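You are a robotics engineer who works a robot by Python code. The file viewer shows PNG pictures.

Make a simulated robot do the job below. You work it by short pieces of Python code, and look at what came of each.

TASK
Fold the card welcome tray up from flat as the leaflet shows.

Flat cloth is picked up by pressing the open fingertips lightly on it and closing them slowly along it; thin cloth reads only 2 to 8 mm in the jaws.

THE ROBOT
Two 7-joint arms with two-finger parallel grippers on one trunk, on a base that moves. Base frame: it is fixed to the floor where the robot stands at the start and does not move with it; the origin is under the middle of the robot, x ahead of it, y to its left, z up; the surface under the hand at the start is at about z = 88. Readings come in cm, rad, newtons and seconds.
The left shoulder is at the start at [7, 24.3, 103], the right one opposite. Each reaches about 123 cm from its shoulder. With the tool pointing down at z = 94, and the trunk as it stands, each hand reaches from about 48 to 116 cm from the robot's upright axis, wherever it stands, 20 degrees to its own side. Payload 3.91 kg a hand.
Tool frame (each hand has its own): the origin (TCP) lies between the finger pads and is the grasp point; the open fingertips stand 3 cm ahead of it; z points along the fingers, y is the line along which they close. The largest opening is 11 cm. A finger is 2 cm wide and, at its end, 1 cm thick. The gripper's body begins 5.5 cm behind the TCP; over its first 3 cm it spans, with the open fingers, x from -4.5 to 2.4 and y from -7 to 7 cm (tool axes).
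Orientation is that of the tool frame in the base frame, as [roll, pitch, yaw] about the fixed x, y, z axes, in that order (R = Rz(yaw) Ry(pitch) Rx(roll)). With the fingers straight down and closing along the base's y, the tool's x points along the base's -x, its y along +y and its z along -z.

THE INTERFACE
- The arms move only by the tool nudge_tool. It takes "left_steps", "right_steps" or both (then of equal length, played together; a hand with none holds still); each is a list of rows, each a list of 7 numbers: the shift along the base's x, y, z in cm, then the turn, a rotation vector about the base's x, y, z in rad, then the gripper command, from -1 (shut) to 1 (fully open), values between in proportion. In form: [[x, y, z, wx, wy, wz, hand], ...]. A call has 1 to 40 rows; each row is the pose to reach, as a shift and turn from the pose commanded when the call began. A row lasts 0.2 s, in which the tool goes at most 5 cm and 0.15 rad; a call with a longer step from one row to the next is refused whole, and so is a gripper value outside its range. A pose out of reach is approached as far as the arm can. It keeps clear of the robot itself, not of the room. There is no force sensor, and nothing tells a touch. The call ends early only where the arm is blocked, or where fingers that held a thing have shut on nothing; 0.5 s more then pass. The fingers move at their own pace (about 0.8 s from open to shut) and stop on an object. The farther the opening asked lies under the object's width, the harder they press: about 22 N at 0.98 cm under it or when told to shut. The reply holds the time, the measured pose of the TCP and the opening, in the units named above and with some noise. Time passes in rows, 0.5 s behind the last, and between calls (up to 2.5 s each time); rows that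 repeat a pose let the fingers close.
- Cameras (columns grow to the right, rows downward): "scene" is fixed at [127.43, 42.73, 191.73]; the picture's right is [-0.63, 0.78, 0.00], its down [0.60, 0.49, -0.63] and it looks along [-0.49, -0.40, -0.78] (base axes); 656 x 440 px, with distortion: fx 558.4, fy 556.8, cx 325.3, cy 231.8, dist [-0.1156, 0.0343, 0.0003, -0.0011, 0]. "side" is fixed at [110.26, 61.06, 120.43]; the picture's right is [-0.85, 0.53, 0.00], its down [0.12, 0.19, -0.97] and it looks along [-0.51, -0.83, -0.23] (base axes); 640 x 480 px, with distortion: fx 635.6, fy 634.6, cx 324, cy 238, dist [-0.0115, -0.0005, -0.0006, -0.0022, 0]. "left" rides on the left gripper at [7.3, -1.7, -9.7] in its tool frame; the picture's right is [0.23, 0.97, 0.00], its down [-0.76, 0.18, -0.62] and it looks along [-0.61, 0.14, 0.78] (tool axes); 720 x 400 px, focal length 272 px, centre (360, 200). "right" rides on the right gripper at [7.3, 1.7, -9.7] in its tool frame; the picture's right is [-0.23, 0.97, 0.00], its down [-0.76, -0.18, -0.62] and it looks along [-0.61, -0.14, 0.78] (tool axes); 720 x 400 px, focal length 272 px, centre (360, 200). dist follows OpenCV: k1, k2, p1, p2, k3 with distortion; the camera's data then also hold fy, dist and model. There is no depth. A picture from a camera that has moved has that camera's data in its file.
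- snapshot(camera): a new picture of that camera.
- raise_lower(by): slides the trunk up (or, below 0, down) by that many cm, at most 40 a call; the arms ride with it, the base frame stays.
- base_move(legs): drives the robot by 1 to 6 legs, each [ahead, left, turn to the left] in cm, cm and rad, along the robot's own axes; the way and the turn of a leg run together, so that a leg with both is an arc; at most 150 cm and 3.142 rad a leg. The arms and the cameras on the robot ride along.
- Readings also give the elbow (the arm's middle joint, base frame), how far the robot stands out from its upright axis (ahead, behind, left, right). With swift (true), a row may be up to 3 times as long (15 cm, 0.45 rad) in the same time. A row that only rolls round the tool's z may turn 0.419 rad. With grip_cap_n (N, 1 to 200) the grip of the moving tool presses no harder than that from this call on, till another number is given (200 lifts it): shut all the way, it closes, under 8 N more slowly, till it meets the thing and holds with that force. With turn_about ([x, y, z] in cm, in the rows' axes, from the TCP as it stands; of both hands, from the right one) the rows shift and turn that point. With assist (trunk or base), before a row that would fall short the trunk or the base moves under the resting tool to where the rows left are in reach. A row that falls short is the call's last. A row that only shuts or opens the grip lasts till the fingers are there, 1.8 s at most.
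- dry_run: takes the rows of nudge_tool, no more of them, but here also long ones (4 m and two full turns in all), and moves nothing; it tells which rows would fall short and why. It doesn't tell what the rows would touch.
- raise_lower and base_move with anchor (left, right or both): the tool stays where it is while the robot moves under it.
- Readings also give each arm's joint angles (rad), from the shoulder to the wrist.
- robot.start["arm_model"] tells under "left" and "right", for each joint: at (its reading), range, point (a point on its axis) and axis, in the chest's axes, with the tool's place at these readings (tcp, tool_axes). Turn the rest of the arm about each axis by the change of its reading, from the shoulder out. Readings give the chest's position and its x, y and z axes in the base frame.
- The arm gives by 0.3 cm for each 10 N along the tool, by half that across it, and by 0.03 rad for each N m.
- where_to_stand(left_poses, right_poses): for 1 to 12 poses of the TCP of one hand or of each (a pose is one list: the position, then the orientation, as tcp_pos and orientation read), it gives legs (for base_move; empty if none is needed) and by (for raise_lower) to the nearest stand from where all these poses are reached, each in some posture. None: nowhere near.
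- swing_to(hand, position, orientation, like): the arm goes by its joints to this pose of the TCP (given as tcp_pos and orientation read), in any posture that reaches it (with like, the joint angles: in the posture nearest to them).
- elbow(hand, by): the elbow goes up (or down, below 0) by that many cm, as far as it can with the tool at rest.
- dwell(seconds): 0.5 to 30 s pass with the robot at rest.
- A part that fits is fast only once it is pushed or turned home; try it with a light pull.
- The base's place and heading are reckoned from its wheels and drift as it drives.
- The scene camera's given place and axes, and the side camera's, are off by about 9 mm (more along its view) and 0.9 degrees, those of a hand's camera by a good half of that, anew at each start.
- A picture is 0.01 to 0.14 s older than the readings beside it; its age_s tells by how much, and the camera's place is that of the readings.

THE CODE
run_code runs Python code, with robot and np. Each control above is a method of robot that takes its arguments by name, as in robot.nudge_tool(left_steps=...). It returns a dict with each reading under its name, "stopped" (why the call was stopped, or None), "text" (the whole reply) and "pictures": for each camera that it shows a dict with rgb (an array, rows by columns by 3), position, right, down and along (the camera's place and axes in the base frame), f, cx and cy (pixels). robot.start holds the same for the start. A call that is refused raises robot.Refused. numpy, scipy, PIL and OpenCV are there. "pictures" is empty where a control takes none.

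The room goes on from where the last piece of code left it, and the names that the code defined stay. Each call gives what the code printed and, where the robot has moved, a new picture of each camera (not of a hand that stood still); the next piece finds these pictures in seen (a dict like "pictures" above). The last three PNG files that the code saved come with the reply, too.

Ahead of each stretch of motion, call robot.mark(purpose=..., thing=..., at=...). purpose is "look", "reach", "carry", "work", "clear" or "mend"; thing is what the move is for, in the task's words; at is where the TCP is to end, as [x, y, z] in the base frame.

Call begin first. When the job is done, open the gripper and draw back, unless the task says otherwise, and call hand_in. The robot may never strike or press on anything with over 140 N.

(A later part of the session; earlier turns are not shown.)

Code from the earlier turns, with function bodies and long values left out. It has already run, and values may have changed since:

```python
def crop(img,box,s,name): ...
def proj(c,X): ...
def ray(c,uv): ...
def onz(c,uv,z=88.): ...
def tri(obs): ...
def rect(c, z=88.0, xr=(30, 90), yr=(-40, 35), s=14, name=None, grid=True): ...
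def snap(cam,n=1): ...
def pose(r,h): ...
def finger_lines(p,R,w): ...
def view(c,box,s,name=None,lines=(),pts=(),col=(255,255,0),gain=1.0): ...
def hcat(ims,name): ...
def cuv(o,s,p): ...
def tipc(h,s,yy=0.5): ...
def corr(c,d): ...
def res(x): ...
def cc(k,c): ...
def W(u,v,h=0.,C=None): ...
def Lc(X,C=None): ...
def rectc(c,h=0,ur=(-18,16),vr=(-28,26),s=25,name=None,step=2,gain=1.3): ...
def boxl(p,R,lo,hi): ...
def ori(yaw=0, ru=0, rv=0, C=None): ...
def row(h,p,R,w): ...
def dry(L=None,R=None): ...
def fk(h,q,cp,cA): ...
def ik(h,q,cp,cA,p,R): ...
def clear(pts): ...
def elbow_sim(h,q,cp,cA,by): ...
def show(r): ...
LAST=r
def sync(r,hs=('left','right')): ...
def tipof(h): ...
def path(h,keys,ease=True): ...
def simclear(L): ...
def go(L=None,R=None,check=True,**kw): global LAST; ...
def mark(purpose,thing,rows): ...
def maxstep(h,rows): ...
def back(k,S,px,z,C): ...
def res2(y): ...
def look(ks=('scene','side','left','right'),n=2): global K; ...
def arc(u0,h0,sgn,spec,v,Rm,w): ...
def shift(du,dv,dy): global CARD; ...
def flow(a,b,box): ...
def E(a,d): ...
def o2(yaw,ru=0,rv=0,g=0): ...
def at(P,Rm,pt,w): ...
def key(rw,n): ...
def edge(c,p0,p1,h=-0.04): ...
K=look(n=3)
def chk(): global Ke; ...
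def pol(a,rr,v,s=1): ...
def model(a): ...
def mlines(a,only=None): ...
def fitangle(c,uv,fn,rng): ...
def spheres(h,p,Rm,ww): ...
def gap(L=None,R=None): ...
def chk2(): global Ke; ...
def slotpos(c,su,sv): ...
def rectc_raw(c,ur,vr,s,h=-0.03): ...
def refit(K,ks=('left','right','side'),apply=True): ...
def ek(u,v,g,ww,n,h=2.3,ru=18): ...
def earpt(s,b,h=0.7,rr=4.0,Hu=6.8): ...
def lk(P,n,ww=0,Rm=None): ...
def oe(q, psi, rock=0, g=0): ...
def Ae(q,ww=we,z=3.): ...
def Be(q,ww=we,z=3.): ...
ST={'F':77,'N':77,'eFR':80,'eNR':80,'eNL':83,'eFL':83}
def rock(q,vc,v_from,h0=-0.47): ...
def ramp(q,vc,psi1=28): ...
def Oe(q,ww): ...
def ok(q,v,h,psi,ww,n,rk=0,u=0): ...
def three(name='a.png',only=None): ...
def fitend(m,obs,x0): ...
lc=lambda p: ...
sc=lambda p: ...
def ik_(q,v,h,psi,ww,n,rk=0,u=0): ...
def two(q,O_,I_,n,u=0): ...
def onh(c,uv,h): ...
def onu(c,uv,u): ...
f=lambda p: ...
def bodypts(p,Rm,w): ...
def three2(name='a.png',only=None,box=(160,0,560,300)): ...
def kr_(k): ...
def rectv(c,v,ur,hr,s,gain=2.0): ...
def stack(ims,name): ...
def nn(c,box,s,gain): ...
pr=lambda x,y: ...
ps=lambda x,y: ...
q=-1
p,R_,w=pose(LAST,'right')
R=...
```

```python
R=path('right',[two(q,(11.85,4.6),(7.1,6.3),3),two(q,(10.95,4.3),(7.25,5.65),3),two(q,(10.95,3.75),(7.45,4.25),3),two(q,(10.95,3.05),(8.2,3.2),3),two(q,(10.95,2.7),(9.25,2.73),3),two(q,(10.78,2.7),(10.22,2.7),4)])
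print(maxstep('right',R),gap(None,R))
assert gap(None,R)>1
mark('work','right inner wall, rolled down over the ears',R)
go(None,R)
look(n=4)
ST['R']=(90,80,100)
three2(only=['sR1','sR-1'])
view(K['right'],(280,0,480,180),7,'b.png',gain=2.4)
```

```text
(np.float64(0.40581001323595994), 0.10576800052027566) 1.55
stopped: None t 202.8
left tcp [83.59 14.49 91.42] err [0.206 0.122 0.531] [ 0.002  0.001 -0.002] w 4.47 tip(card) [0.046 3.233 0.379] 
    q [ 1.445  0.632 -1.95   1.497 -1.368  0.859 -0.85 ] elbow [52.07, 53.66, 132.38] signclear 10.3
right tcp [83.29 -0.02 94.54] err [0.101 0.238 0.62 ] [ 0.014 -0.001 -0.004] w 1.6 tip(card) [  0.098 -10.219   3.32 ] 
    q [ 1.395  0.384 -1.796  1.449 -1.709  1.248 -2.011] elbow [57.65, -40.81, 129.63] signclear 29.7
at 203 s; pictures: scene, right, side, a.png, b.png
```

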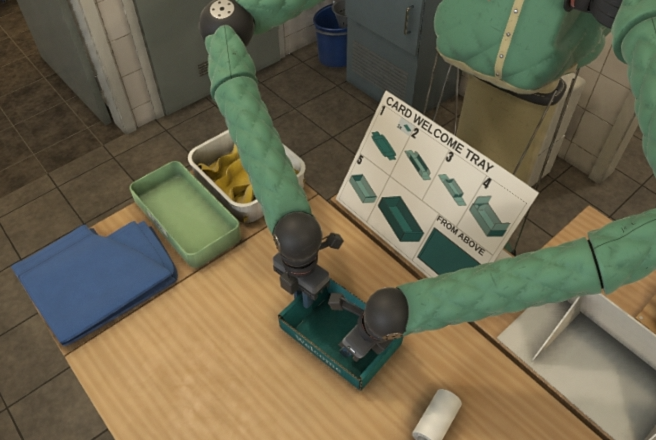

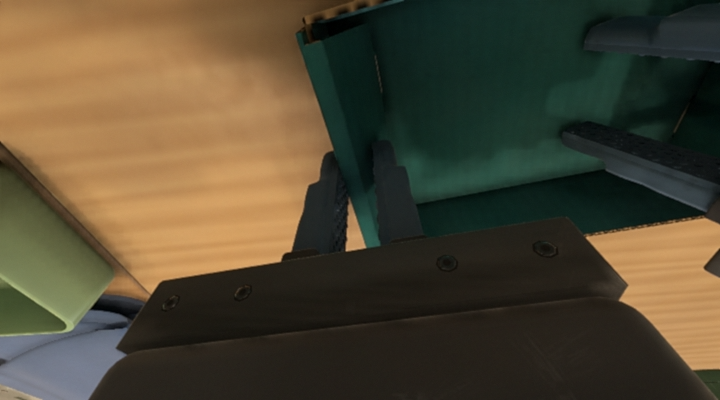

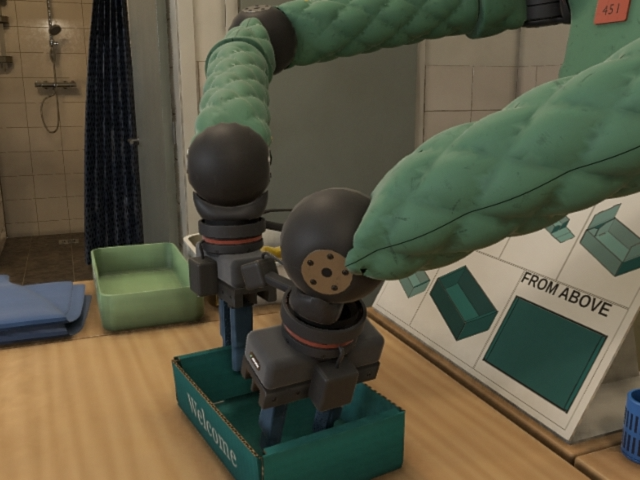

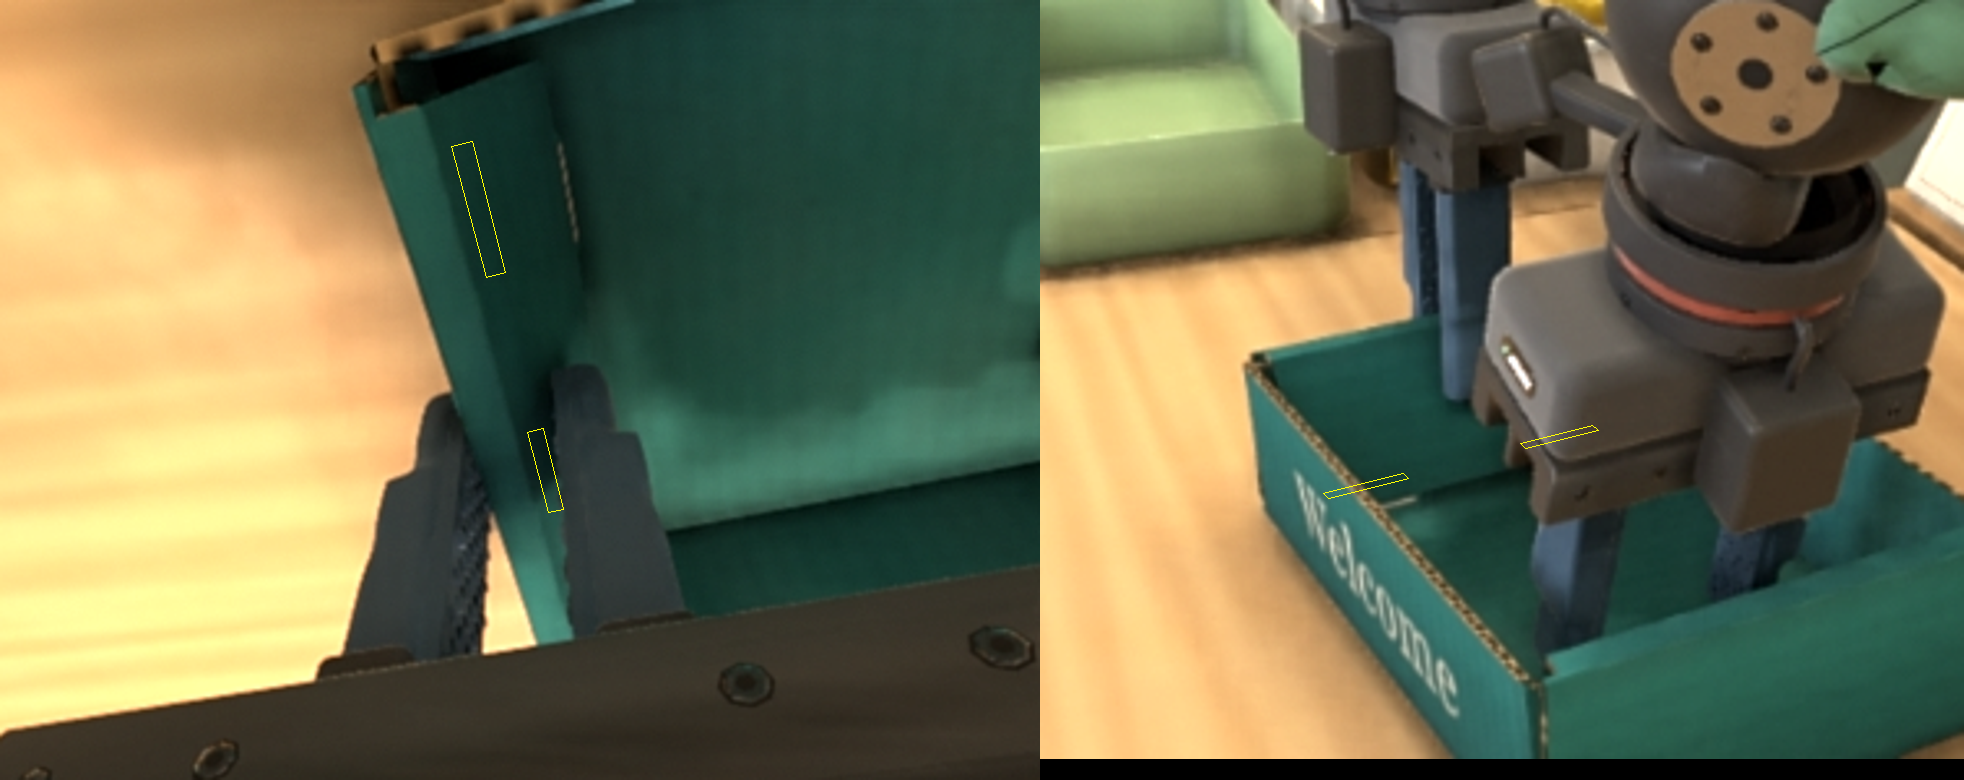

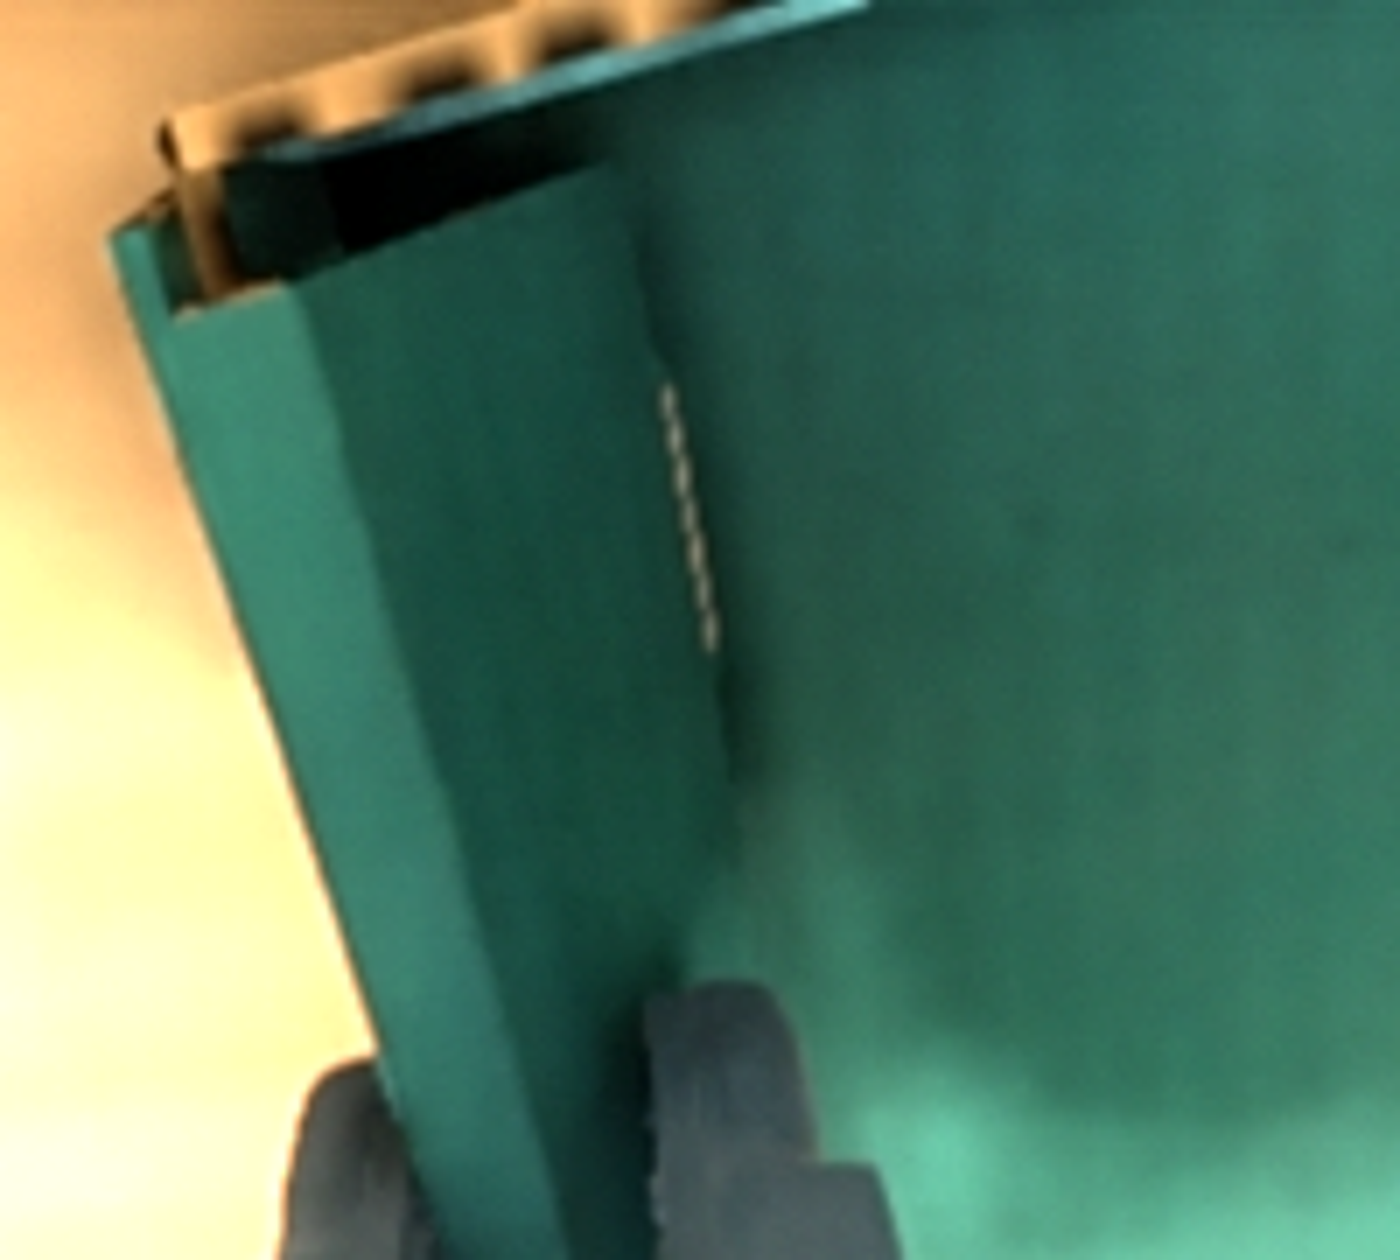

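```python
R0_=oe(-1,0)
R=path('right',[lk((0,-10.55,3.3),3,1.3,R0_),lk((0,-10.72,3.4),3,1.25,R0_),lk((0,-10.6,3.35),3,0.56,R0_)])
mark('work','right inner wall, out against the ears',R)
go(None,R)
look(n=4)
three2(only=['sR1','sR-1'])
view(K['right'],(280,0,480,180),7,'b.png',gain=2.4)
```

```text
stopped: None t 205.1
left tcp [83.66 14.24 91.44] err [ 0.276 -0.128  0.551] [-0.001  0.    -0.003] w 4.47 tip(card) [0.125 2.976 0.402] 
    q [ 1.445  0.634 -1.948  1.501 -1.368  0.857 -0.852] elbow [52.07, 53.66, 132.38] signclear 10.4
right tcp [83.16 -0.34 94.59] err [-0.027  0.018  0.02 ] [ 0.012 -0.    -0.004] w 1.48 tip(card) [ -0.027 -10.548   3.37 ] 
    q [ 1.396  0.389 -1.794  1.457 -1.707  1.251 -2.007] elbow [57.47, -41.43, 129.93] signclear 30.0
at 205 s; pictures: scene, side, a.png, b.png
```

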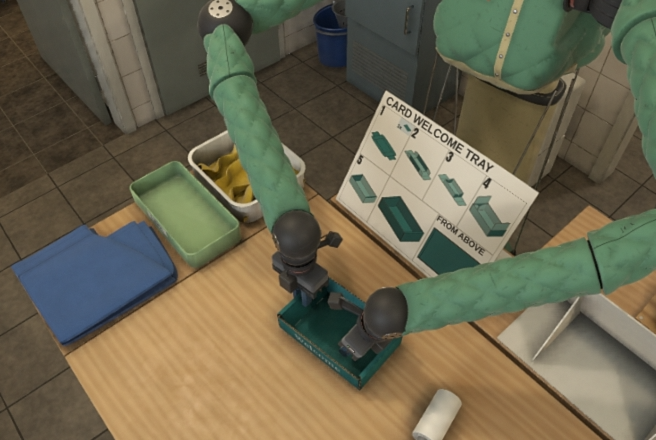

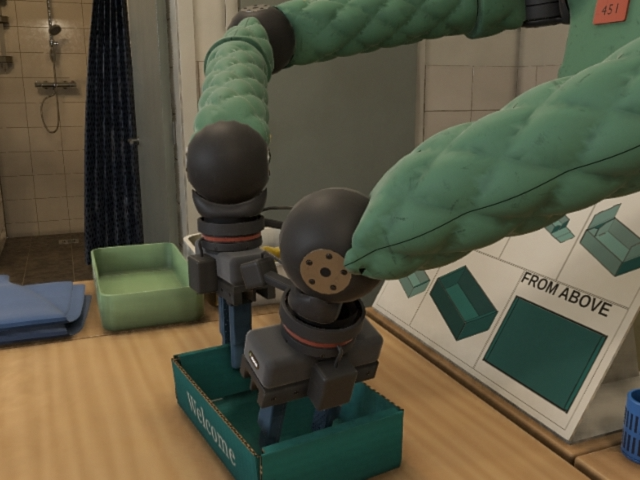

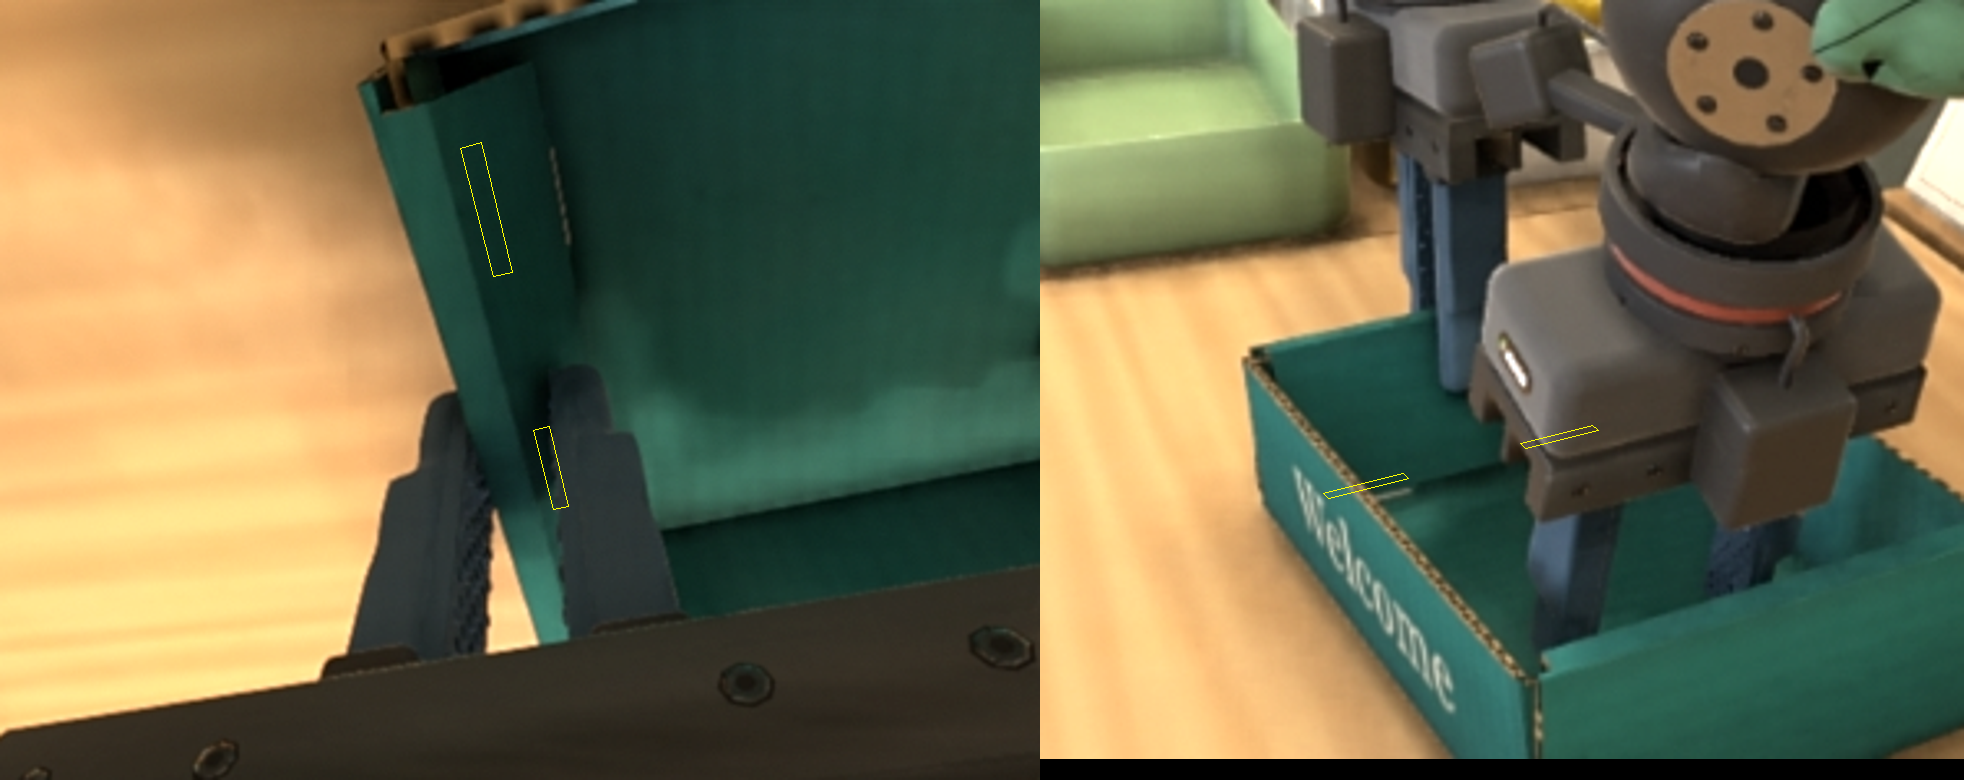

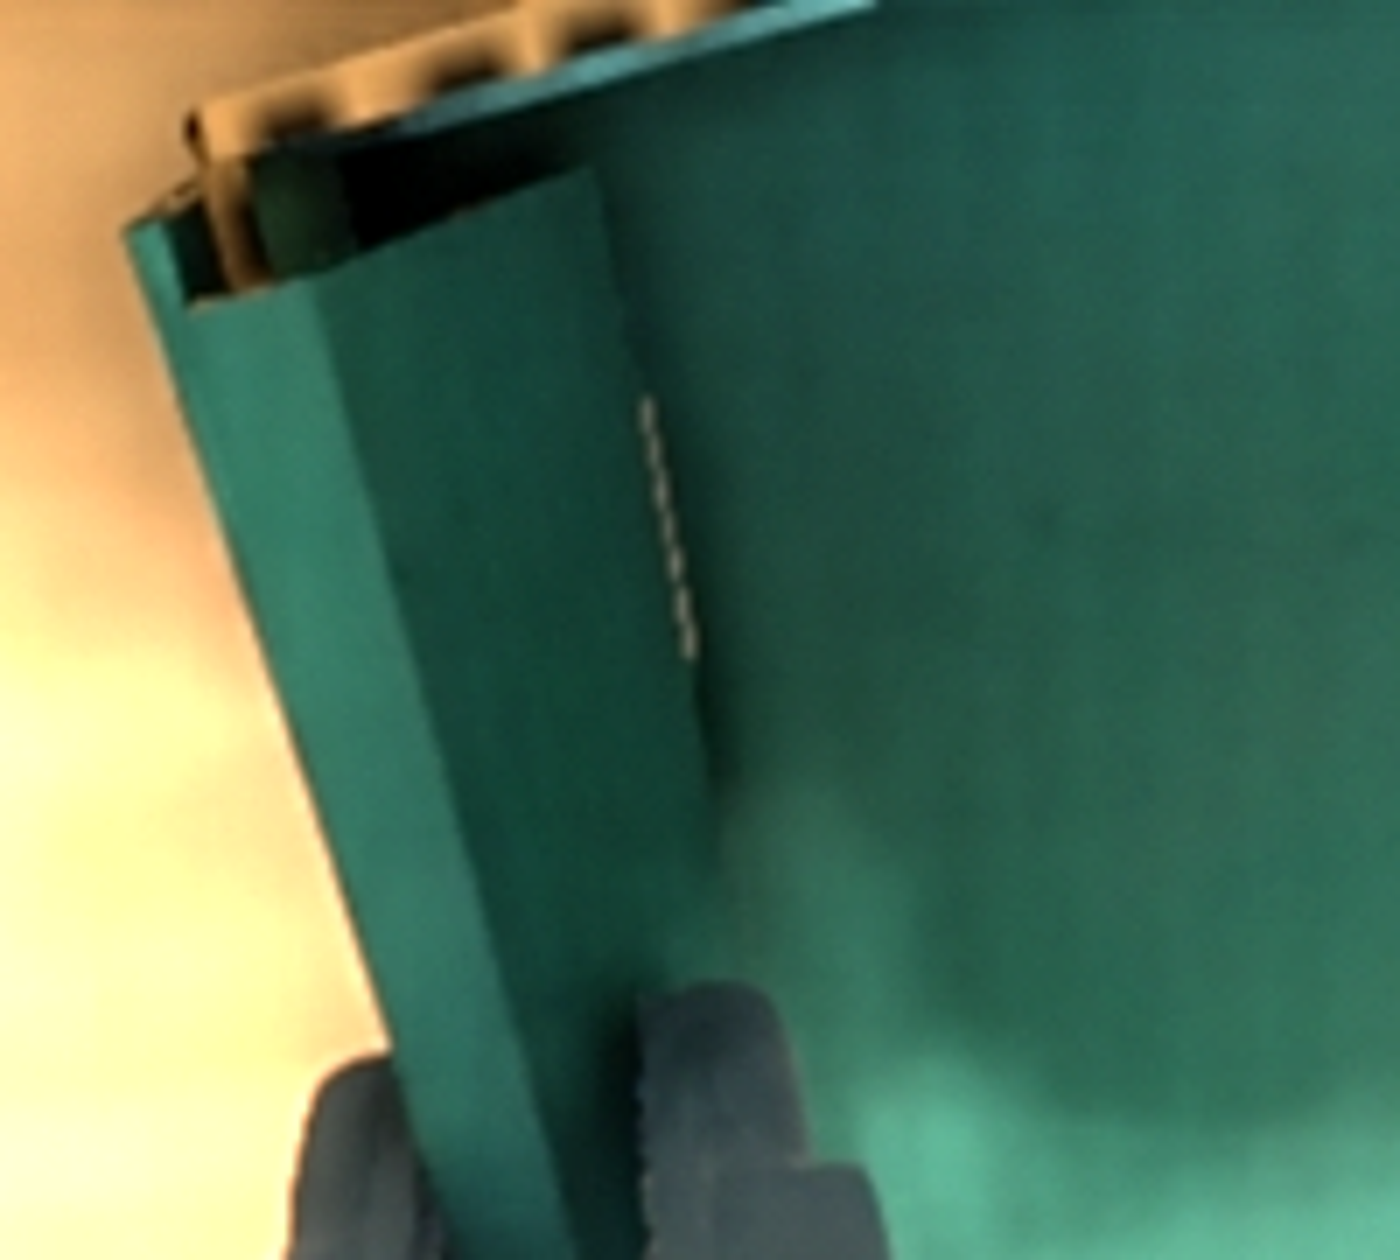

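```python
shift(0.0,-0.2,0)
R=path('right',[lk((0,-10.45,3.55),3,1.35,oe(-1,6)),lk((0,-10.55,3.62),3,0.95,oe(-1,5)),lk((0,-10.55,3.55),3,0.5,oe(-1,0))])
mark('work','right inner wall, out against the ears',R)
go(None,R)
look(n=4)
three2(only=['sR1','sR-1'])
view(K['right'],(280,0,480,180),7,'b.png',gain=2.4)
```

```text
stopped: None t 207.1
left tcp [83.65 14.23 91.43] err [ 0.266 -0.138  0.541] [-0.001  0.    -0.003] w 4.47 tip(card) [0.115 3.166 0.392] 
    q [ 1.445  0.634 -1.948  1.501 -1.368  0.857 -0.852] elbow [52.07, 53.66, 132.38] signclear 10.4
right tcp [83.11 -0.41 94.91] err [-0.073  0.098  0.14 ] [ 0.015 -0.001 -0.004] w 1.37 tip(card) [ -0.072 -10.41    3.69 ] 
    q [ 1.398  0.393 -1.791  1.463 -1.709  1.251 -2.005] elbow [57.15, -41.59, 129.75] signclear 30.1
at 207 s; pictures: scene, side, a.png, b.png
```

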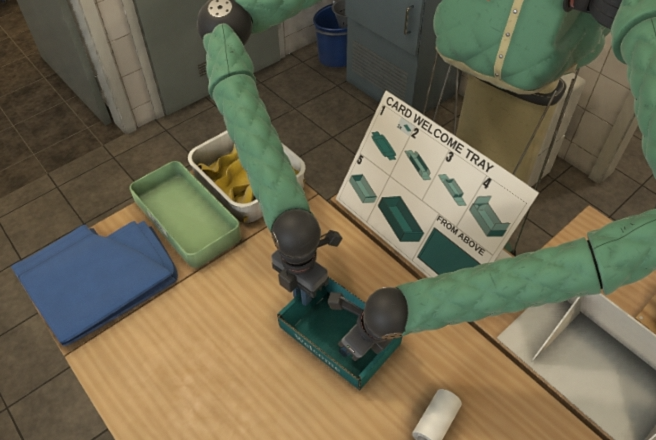

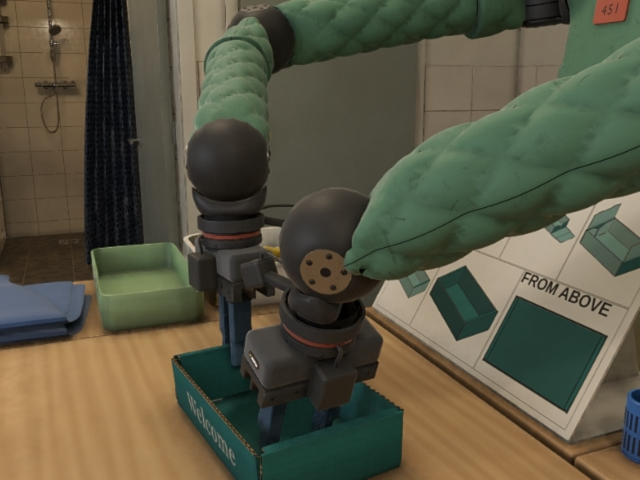

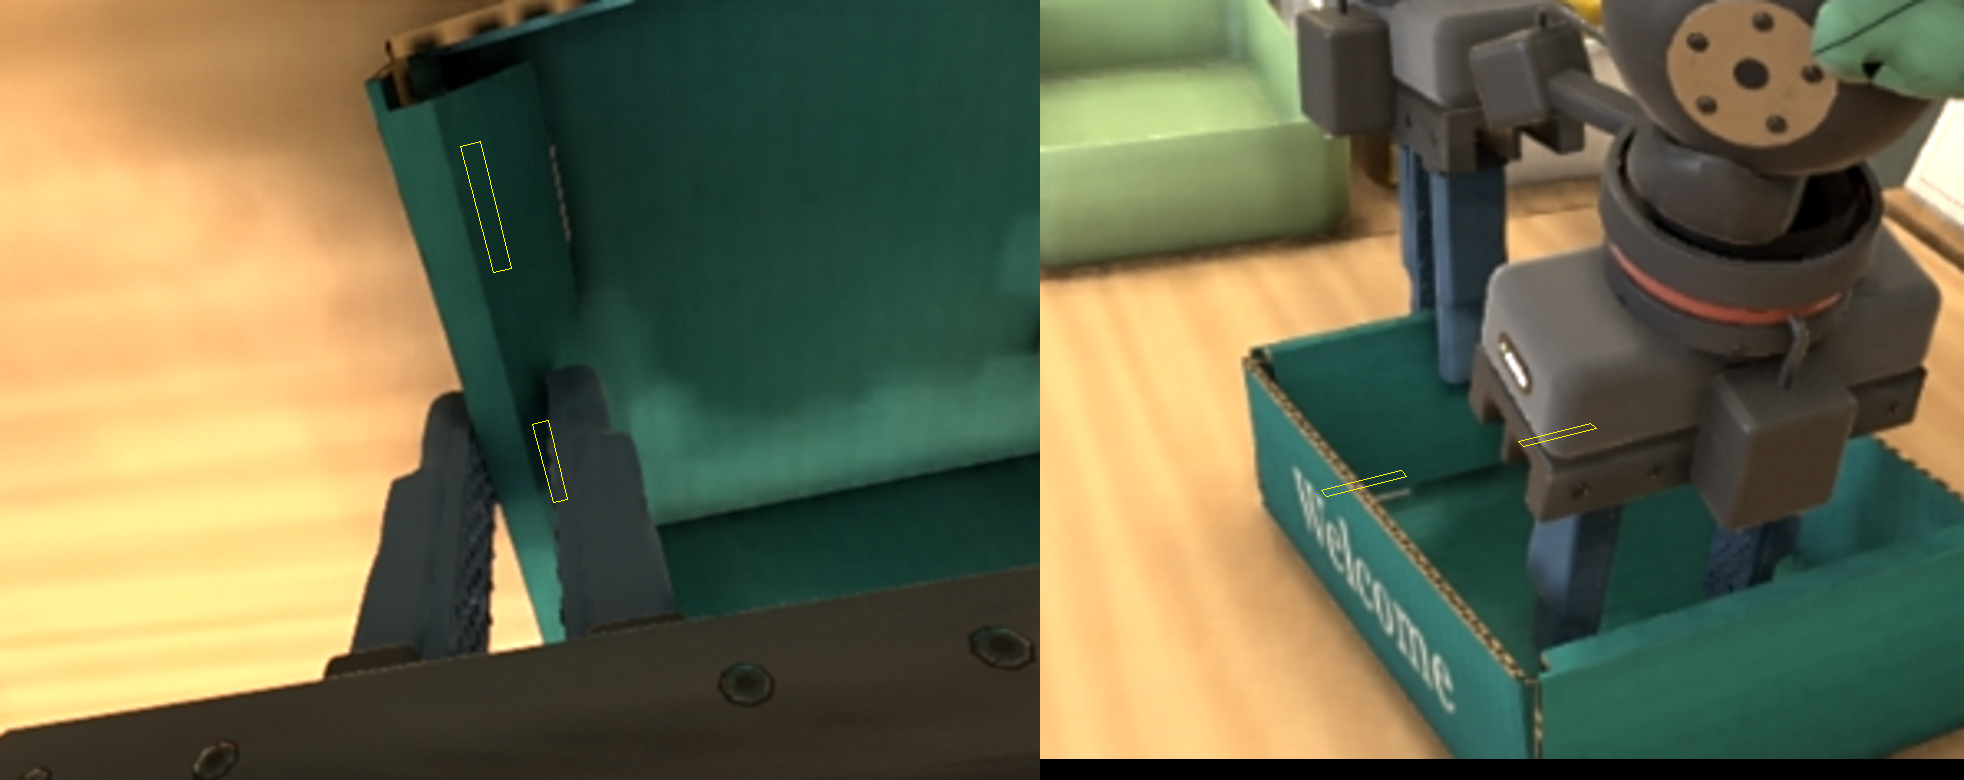

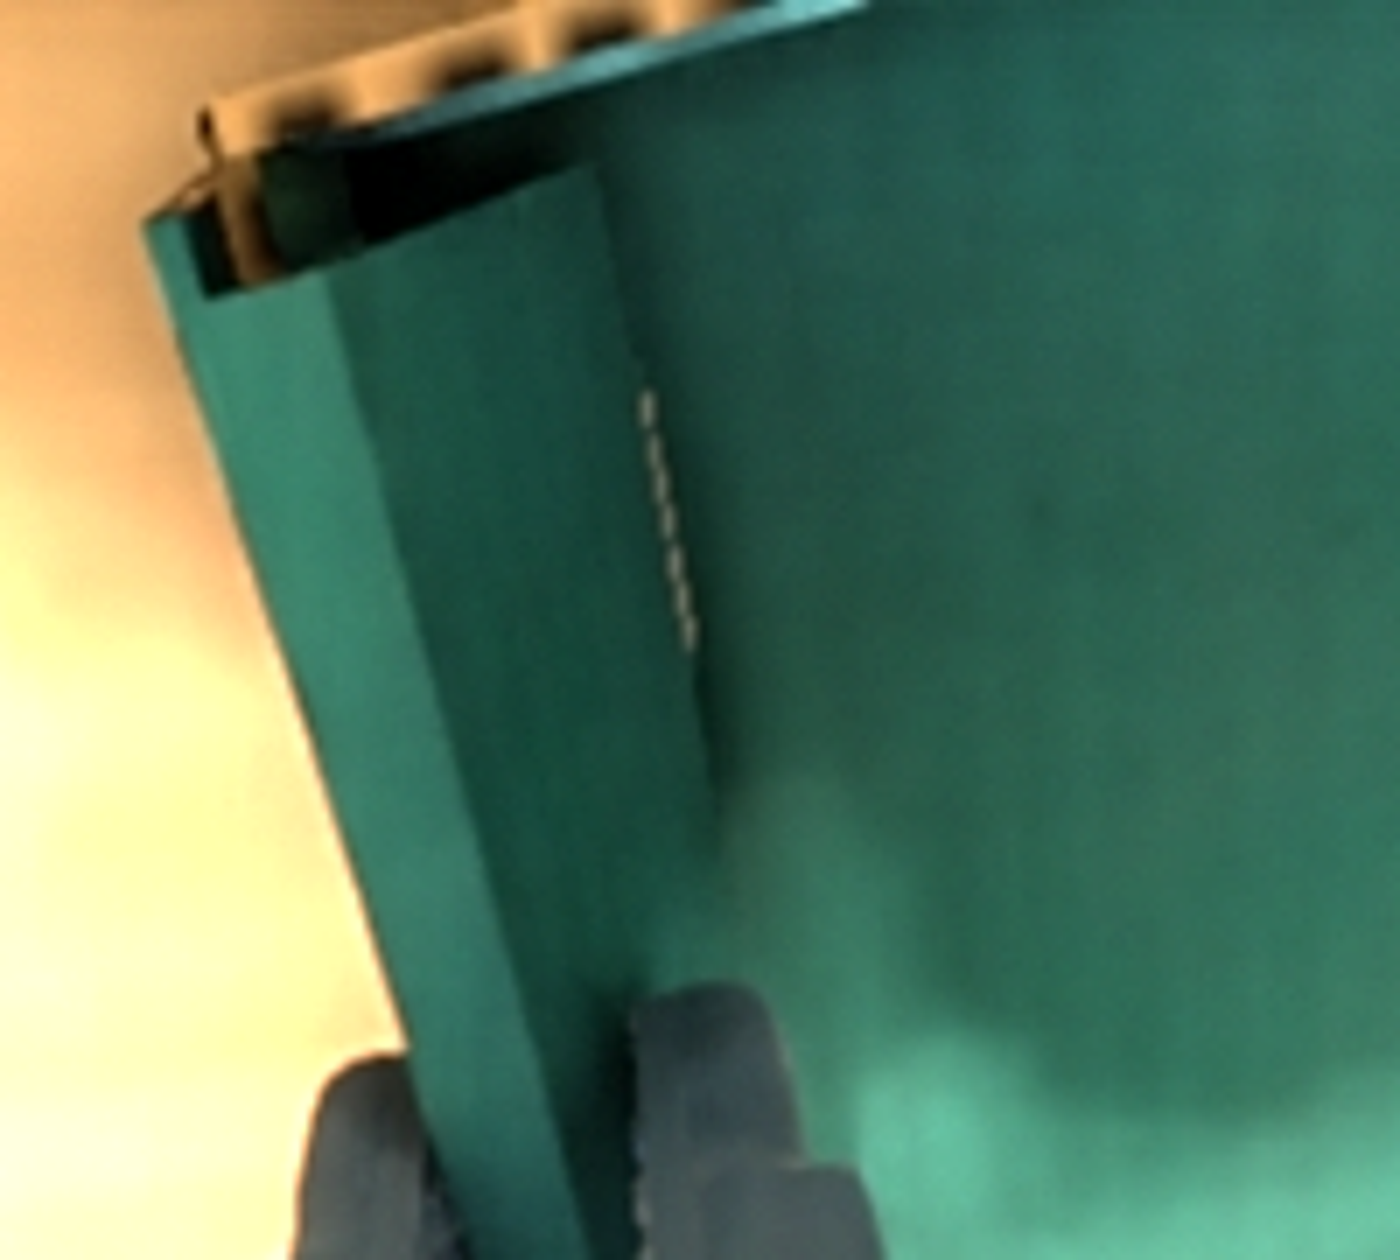

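```python
print(onh(K['right'],pr(560,195),0.13), onh(K['right'],pr(366,82),5.35), onh(K['right'],pr(435,104),5.4))
R=path('right',[lk((0,-10.15,3.5),2,2.1,R0_),lk((0,-9.85,1.15),4,2.6,R0_),lk((0,-10.05,1.15),2,1.9,R0_),lk((0,-10.5,1.35),5,0.6,R0_)])
print(maxstep('right',R),gap(None,R)); assert gap(None,R)>1
mark('work','right inner wall, foot out against the ears',R)
go(None,R)
look(n=4)
three2(only=['sR1','sR-1'])
view(K['right'],(280,0,480,180),7,'b.png',gain=2.4)
```

```text
[-3.489 -8.5    0.13 ] [ -6.851 -10.89    5.35 ] [ -6.382 -10.034   5.4  ]
(np.float64(0.8107893452448433), 0.0) 1.67
stopped: None t 210.7
left tcp [83.65 14.25 91.41] err [ 0.266 -0.118  0.521] [-0.001  0.    -0.004] w 4.47 tip(card) [0.114 3.186 0.372] 
    q [ 1.443  0.634 -1.948  1.499 -1.368  0.857 -0.853] elbow [52.07, 53.66, 132.38] signclear 10.3
right tcp [83.26 -0.22 92.68] err [0.075 0.238 0.11 ] [ 0.009 -0.004 -0.005] w 1.37 tip(card) [  0.082 -10.232   1.46 ] 
    q [ 1.384  0.379 -1.813  1.438 -1.719  1.227 -2.007] elbow [57.77, -40.82, 129.3] signclear 29.5
at 211 s; pictures: scene, right, side, a.png, b.png
```

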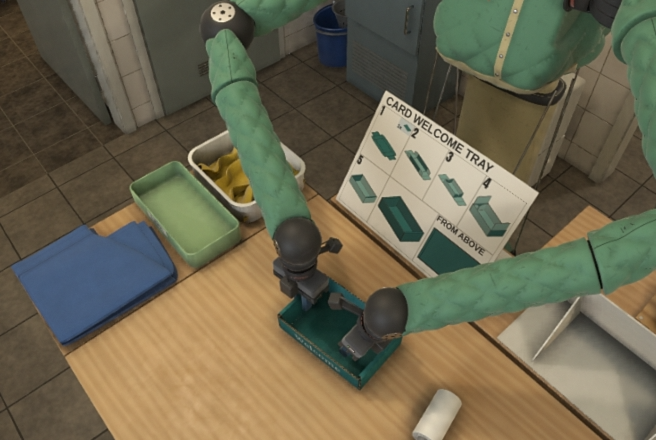

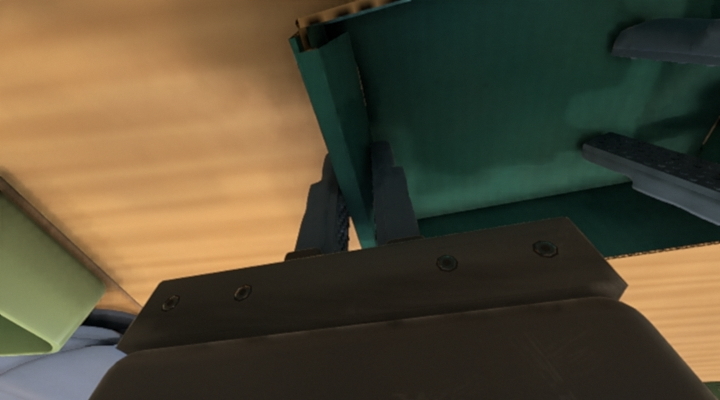

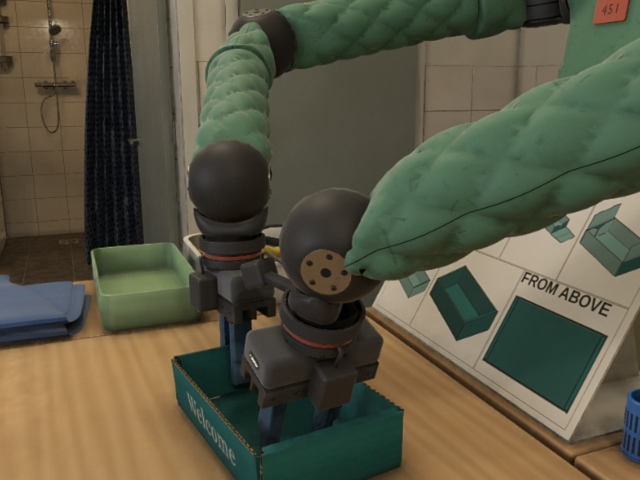

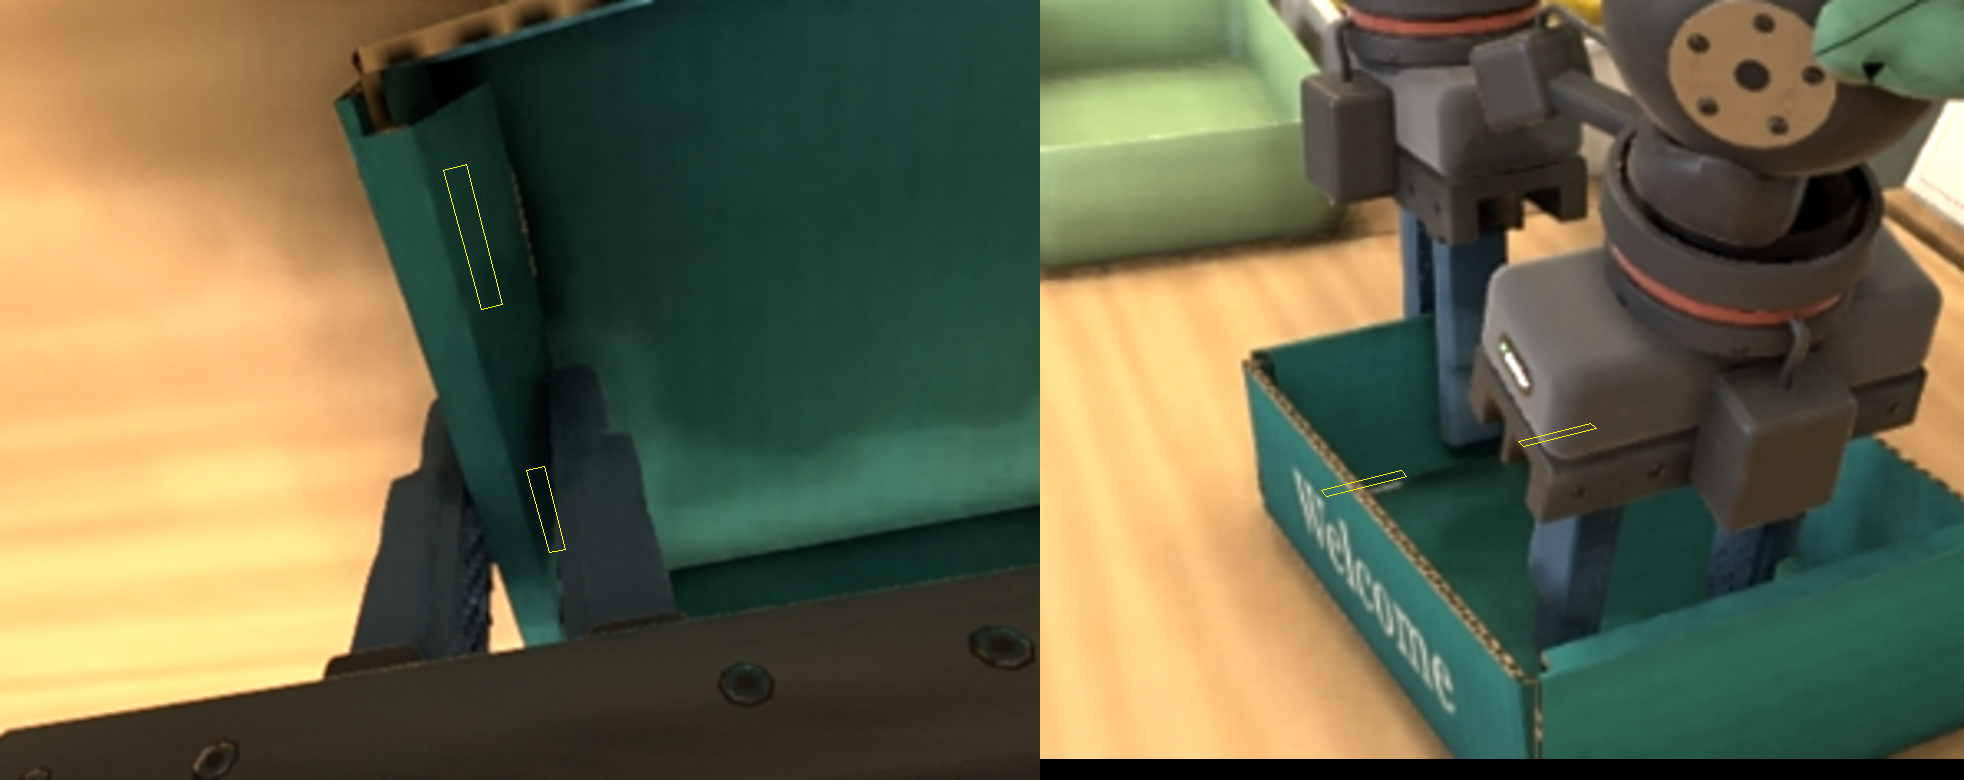

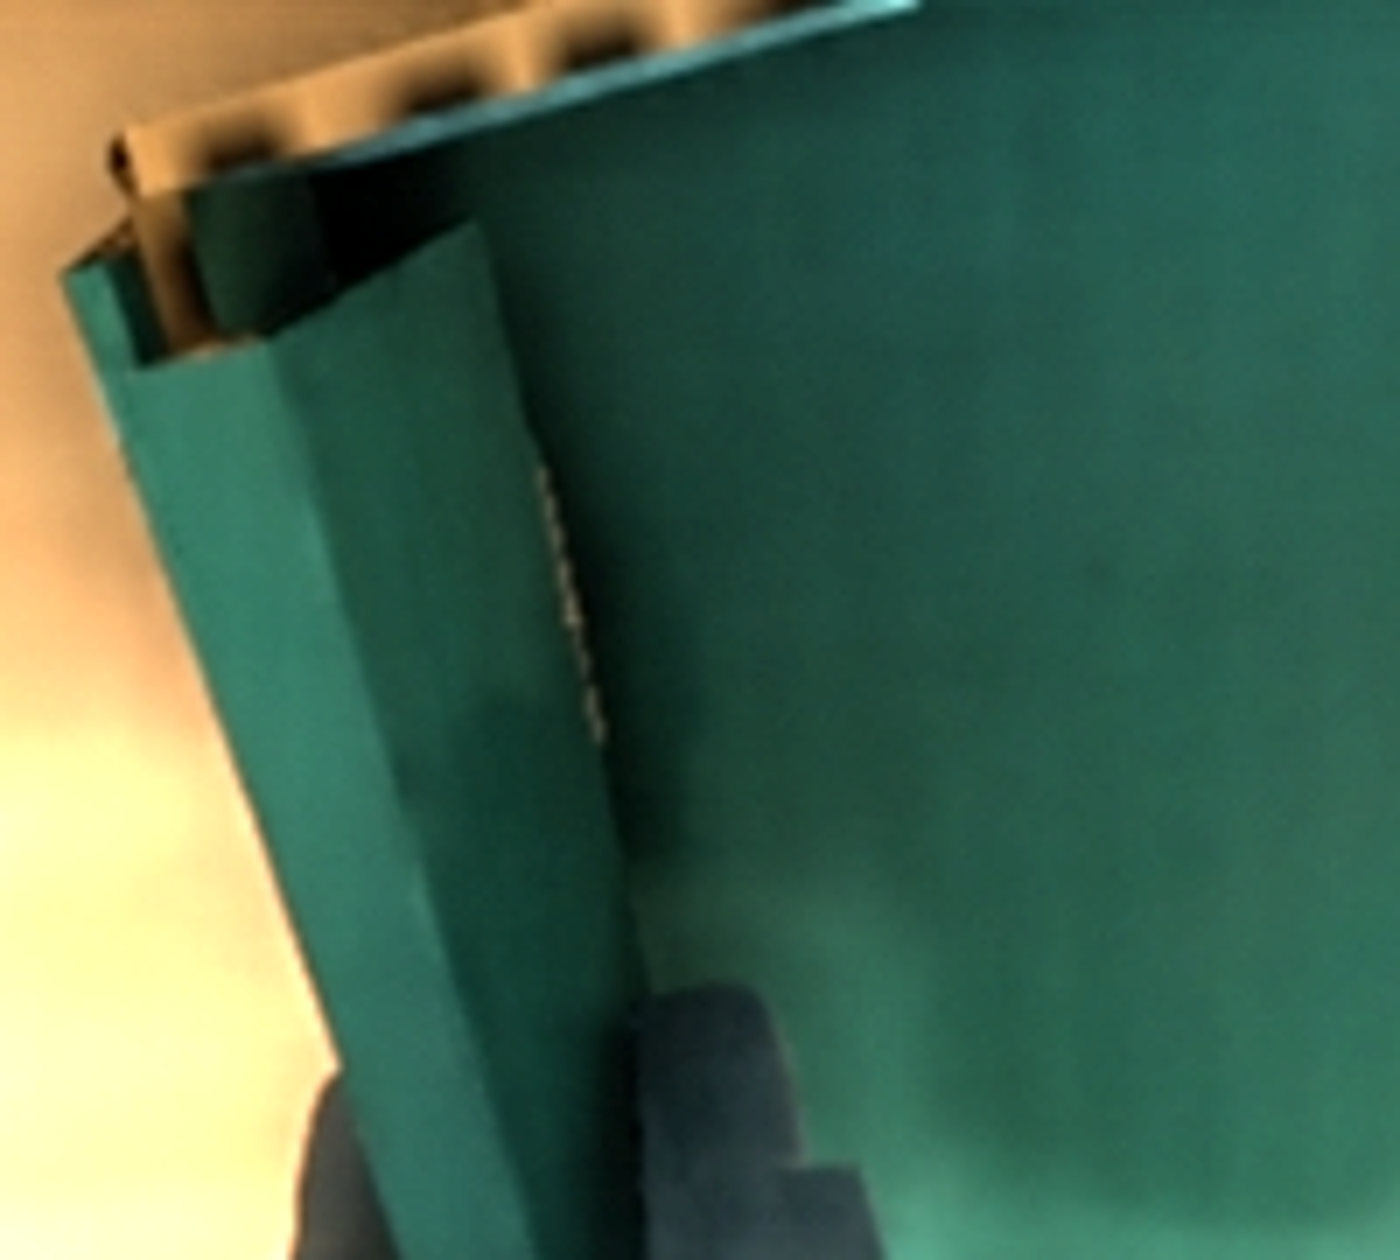

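```python
R=path('right',[lk((0,-10.6,1.55),3,0.6,oe(-1,4)),lk((0,-10.68,1.6),3,0,oe(-1,4))])
mark('work','right inner wall, foot out against the ears',R)
go(None,R)
look(n=4)
three2(only=['sR1','sR-1'])
view(K['right'],(280,0,480,180),7,'b.png',gain=2.4)
```

```text
stopped: None t 212.4
left tcp [83.63 14.23 91.41] err [ 0.246 -0.138  0.521] [-0.002 -0.001 -0.004] w 4.47 tip(card) [0.096 3.163 0.373] 
    q [ 1.443  0.634 -1.948  1.501 -1.367  0.857 -0.855] elbow [52.07, 53.66, 132.38] signclear 10.3
right tcp [83.15 -0.64 92.6 ] err [-0.025  0.207 -0.213] [-0.012 -0.001 -0.007] w 1.04 tip(card) [ -0.026 -10.51    1.385] 
    q [ 1.372  0.403 -1.796  1.452 -1.709  1.194 -2.023] elbow [56.96, -42.09, 128.68] signclear 29.8
at 212 s; pictures: scene, right, side, a.png, b.png
```

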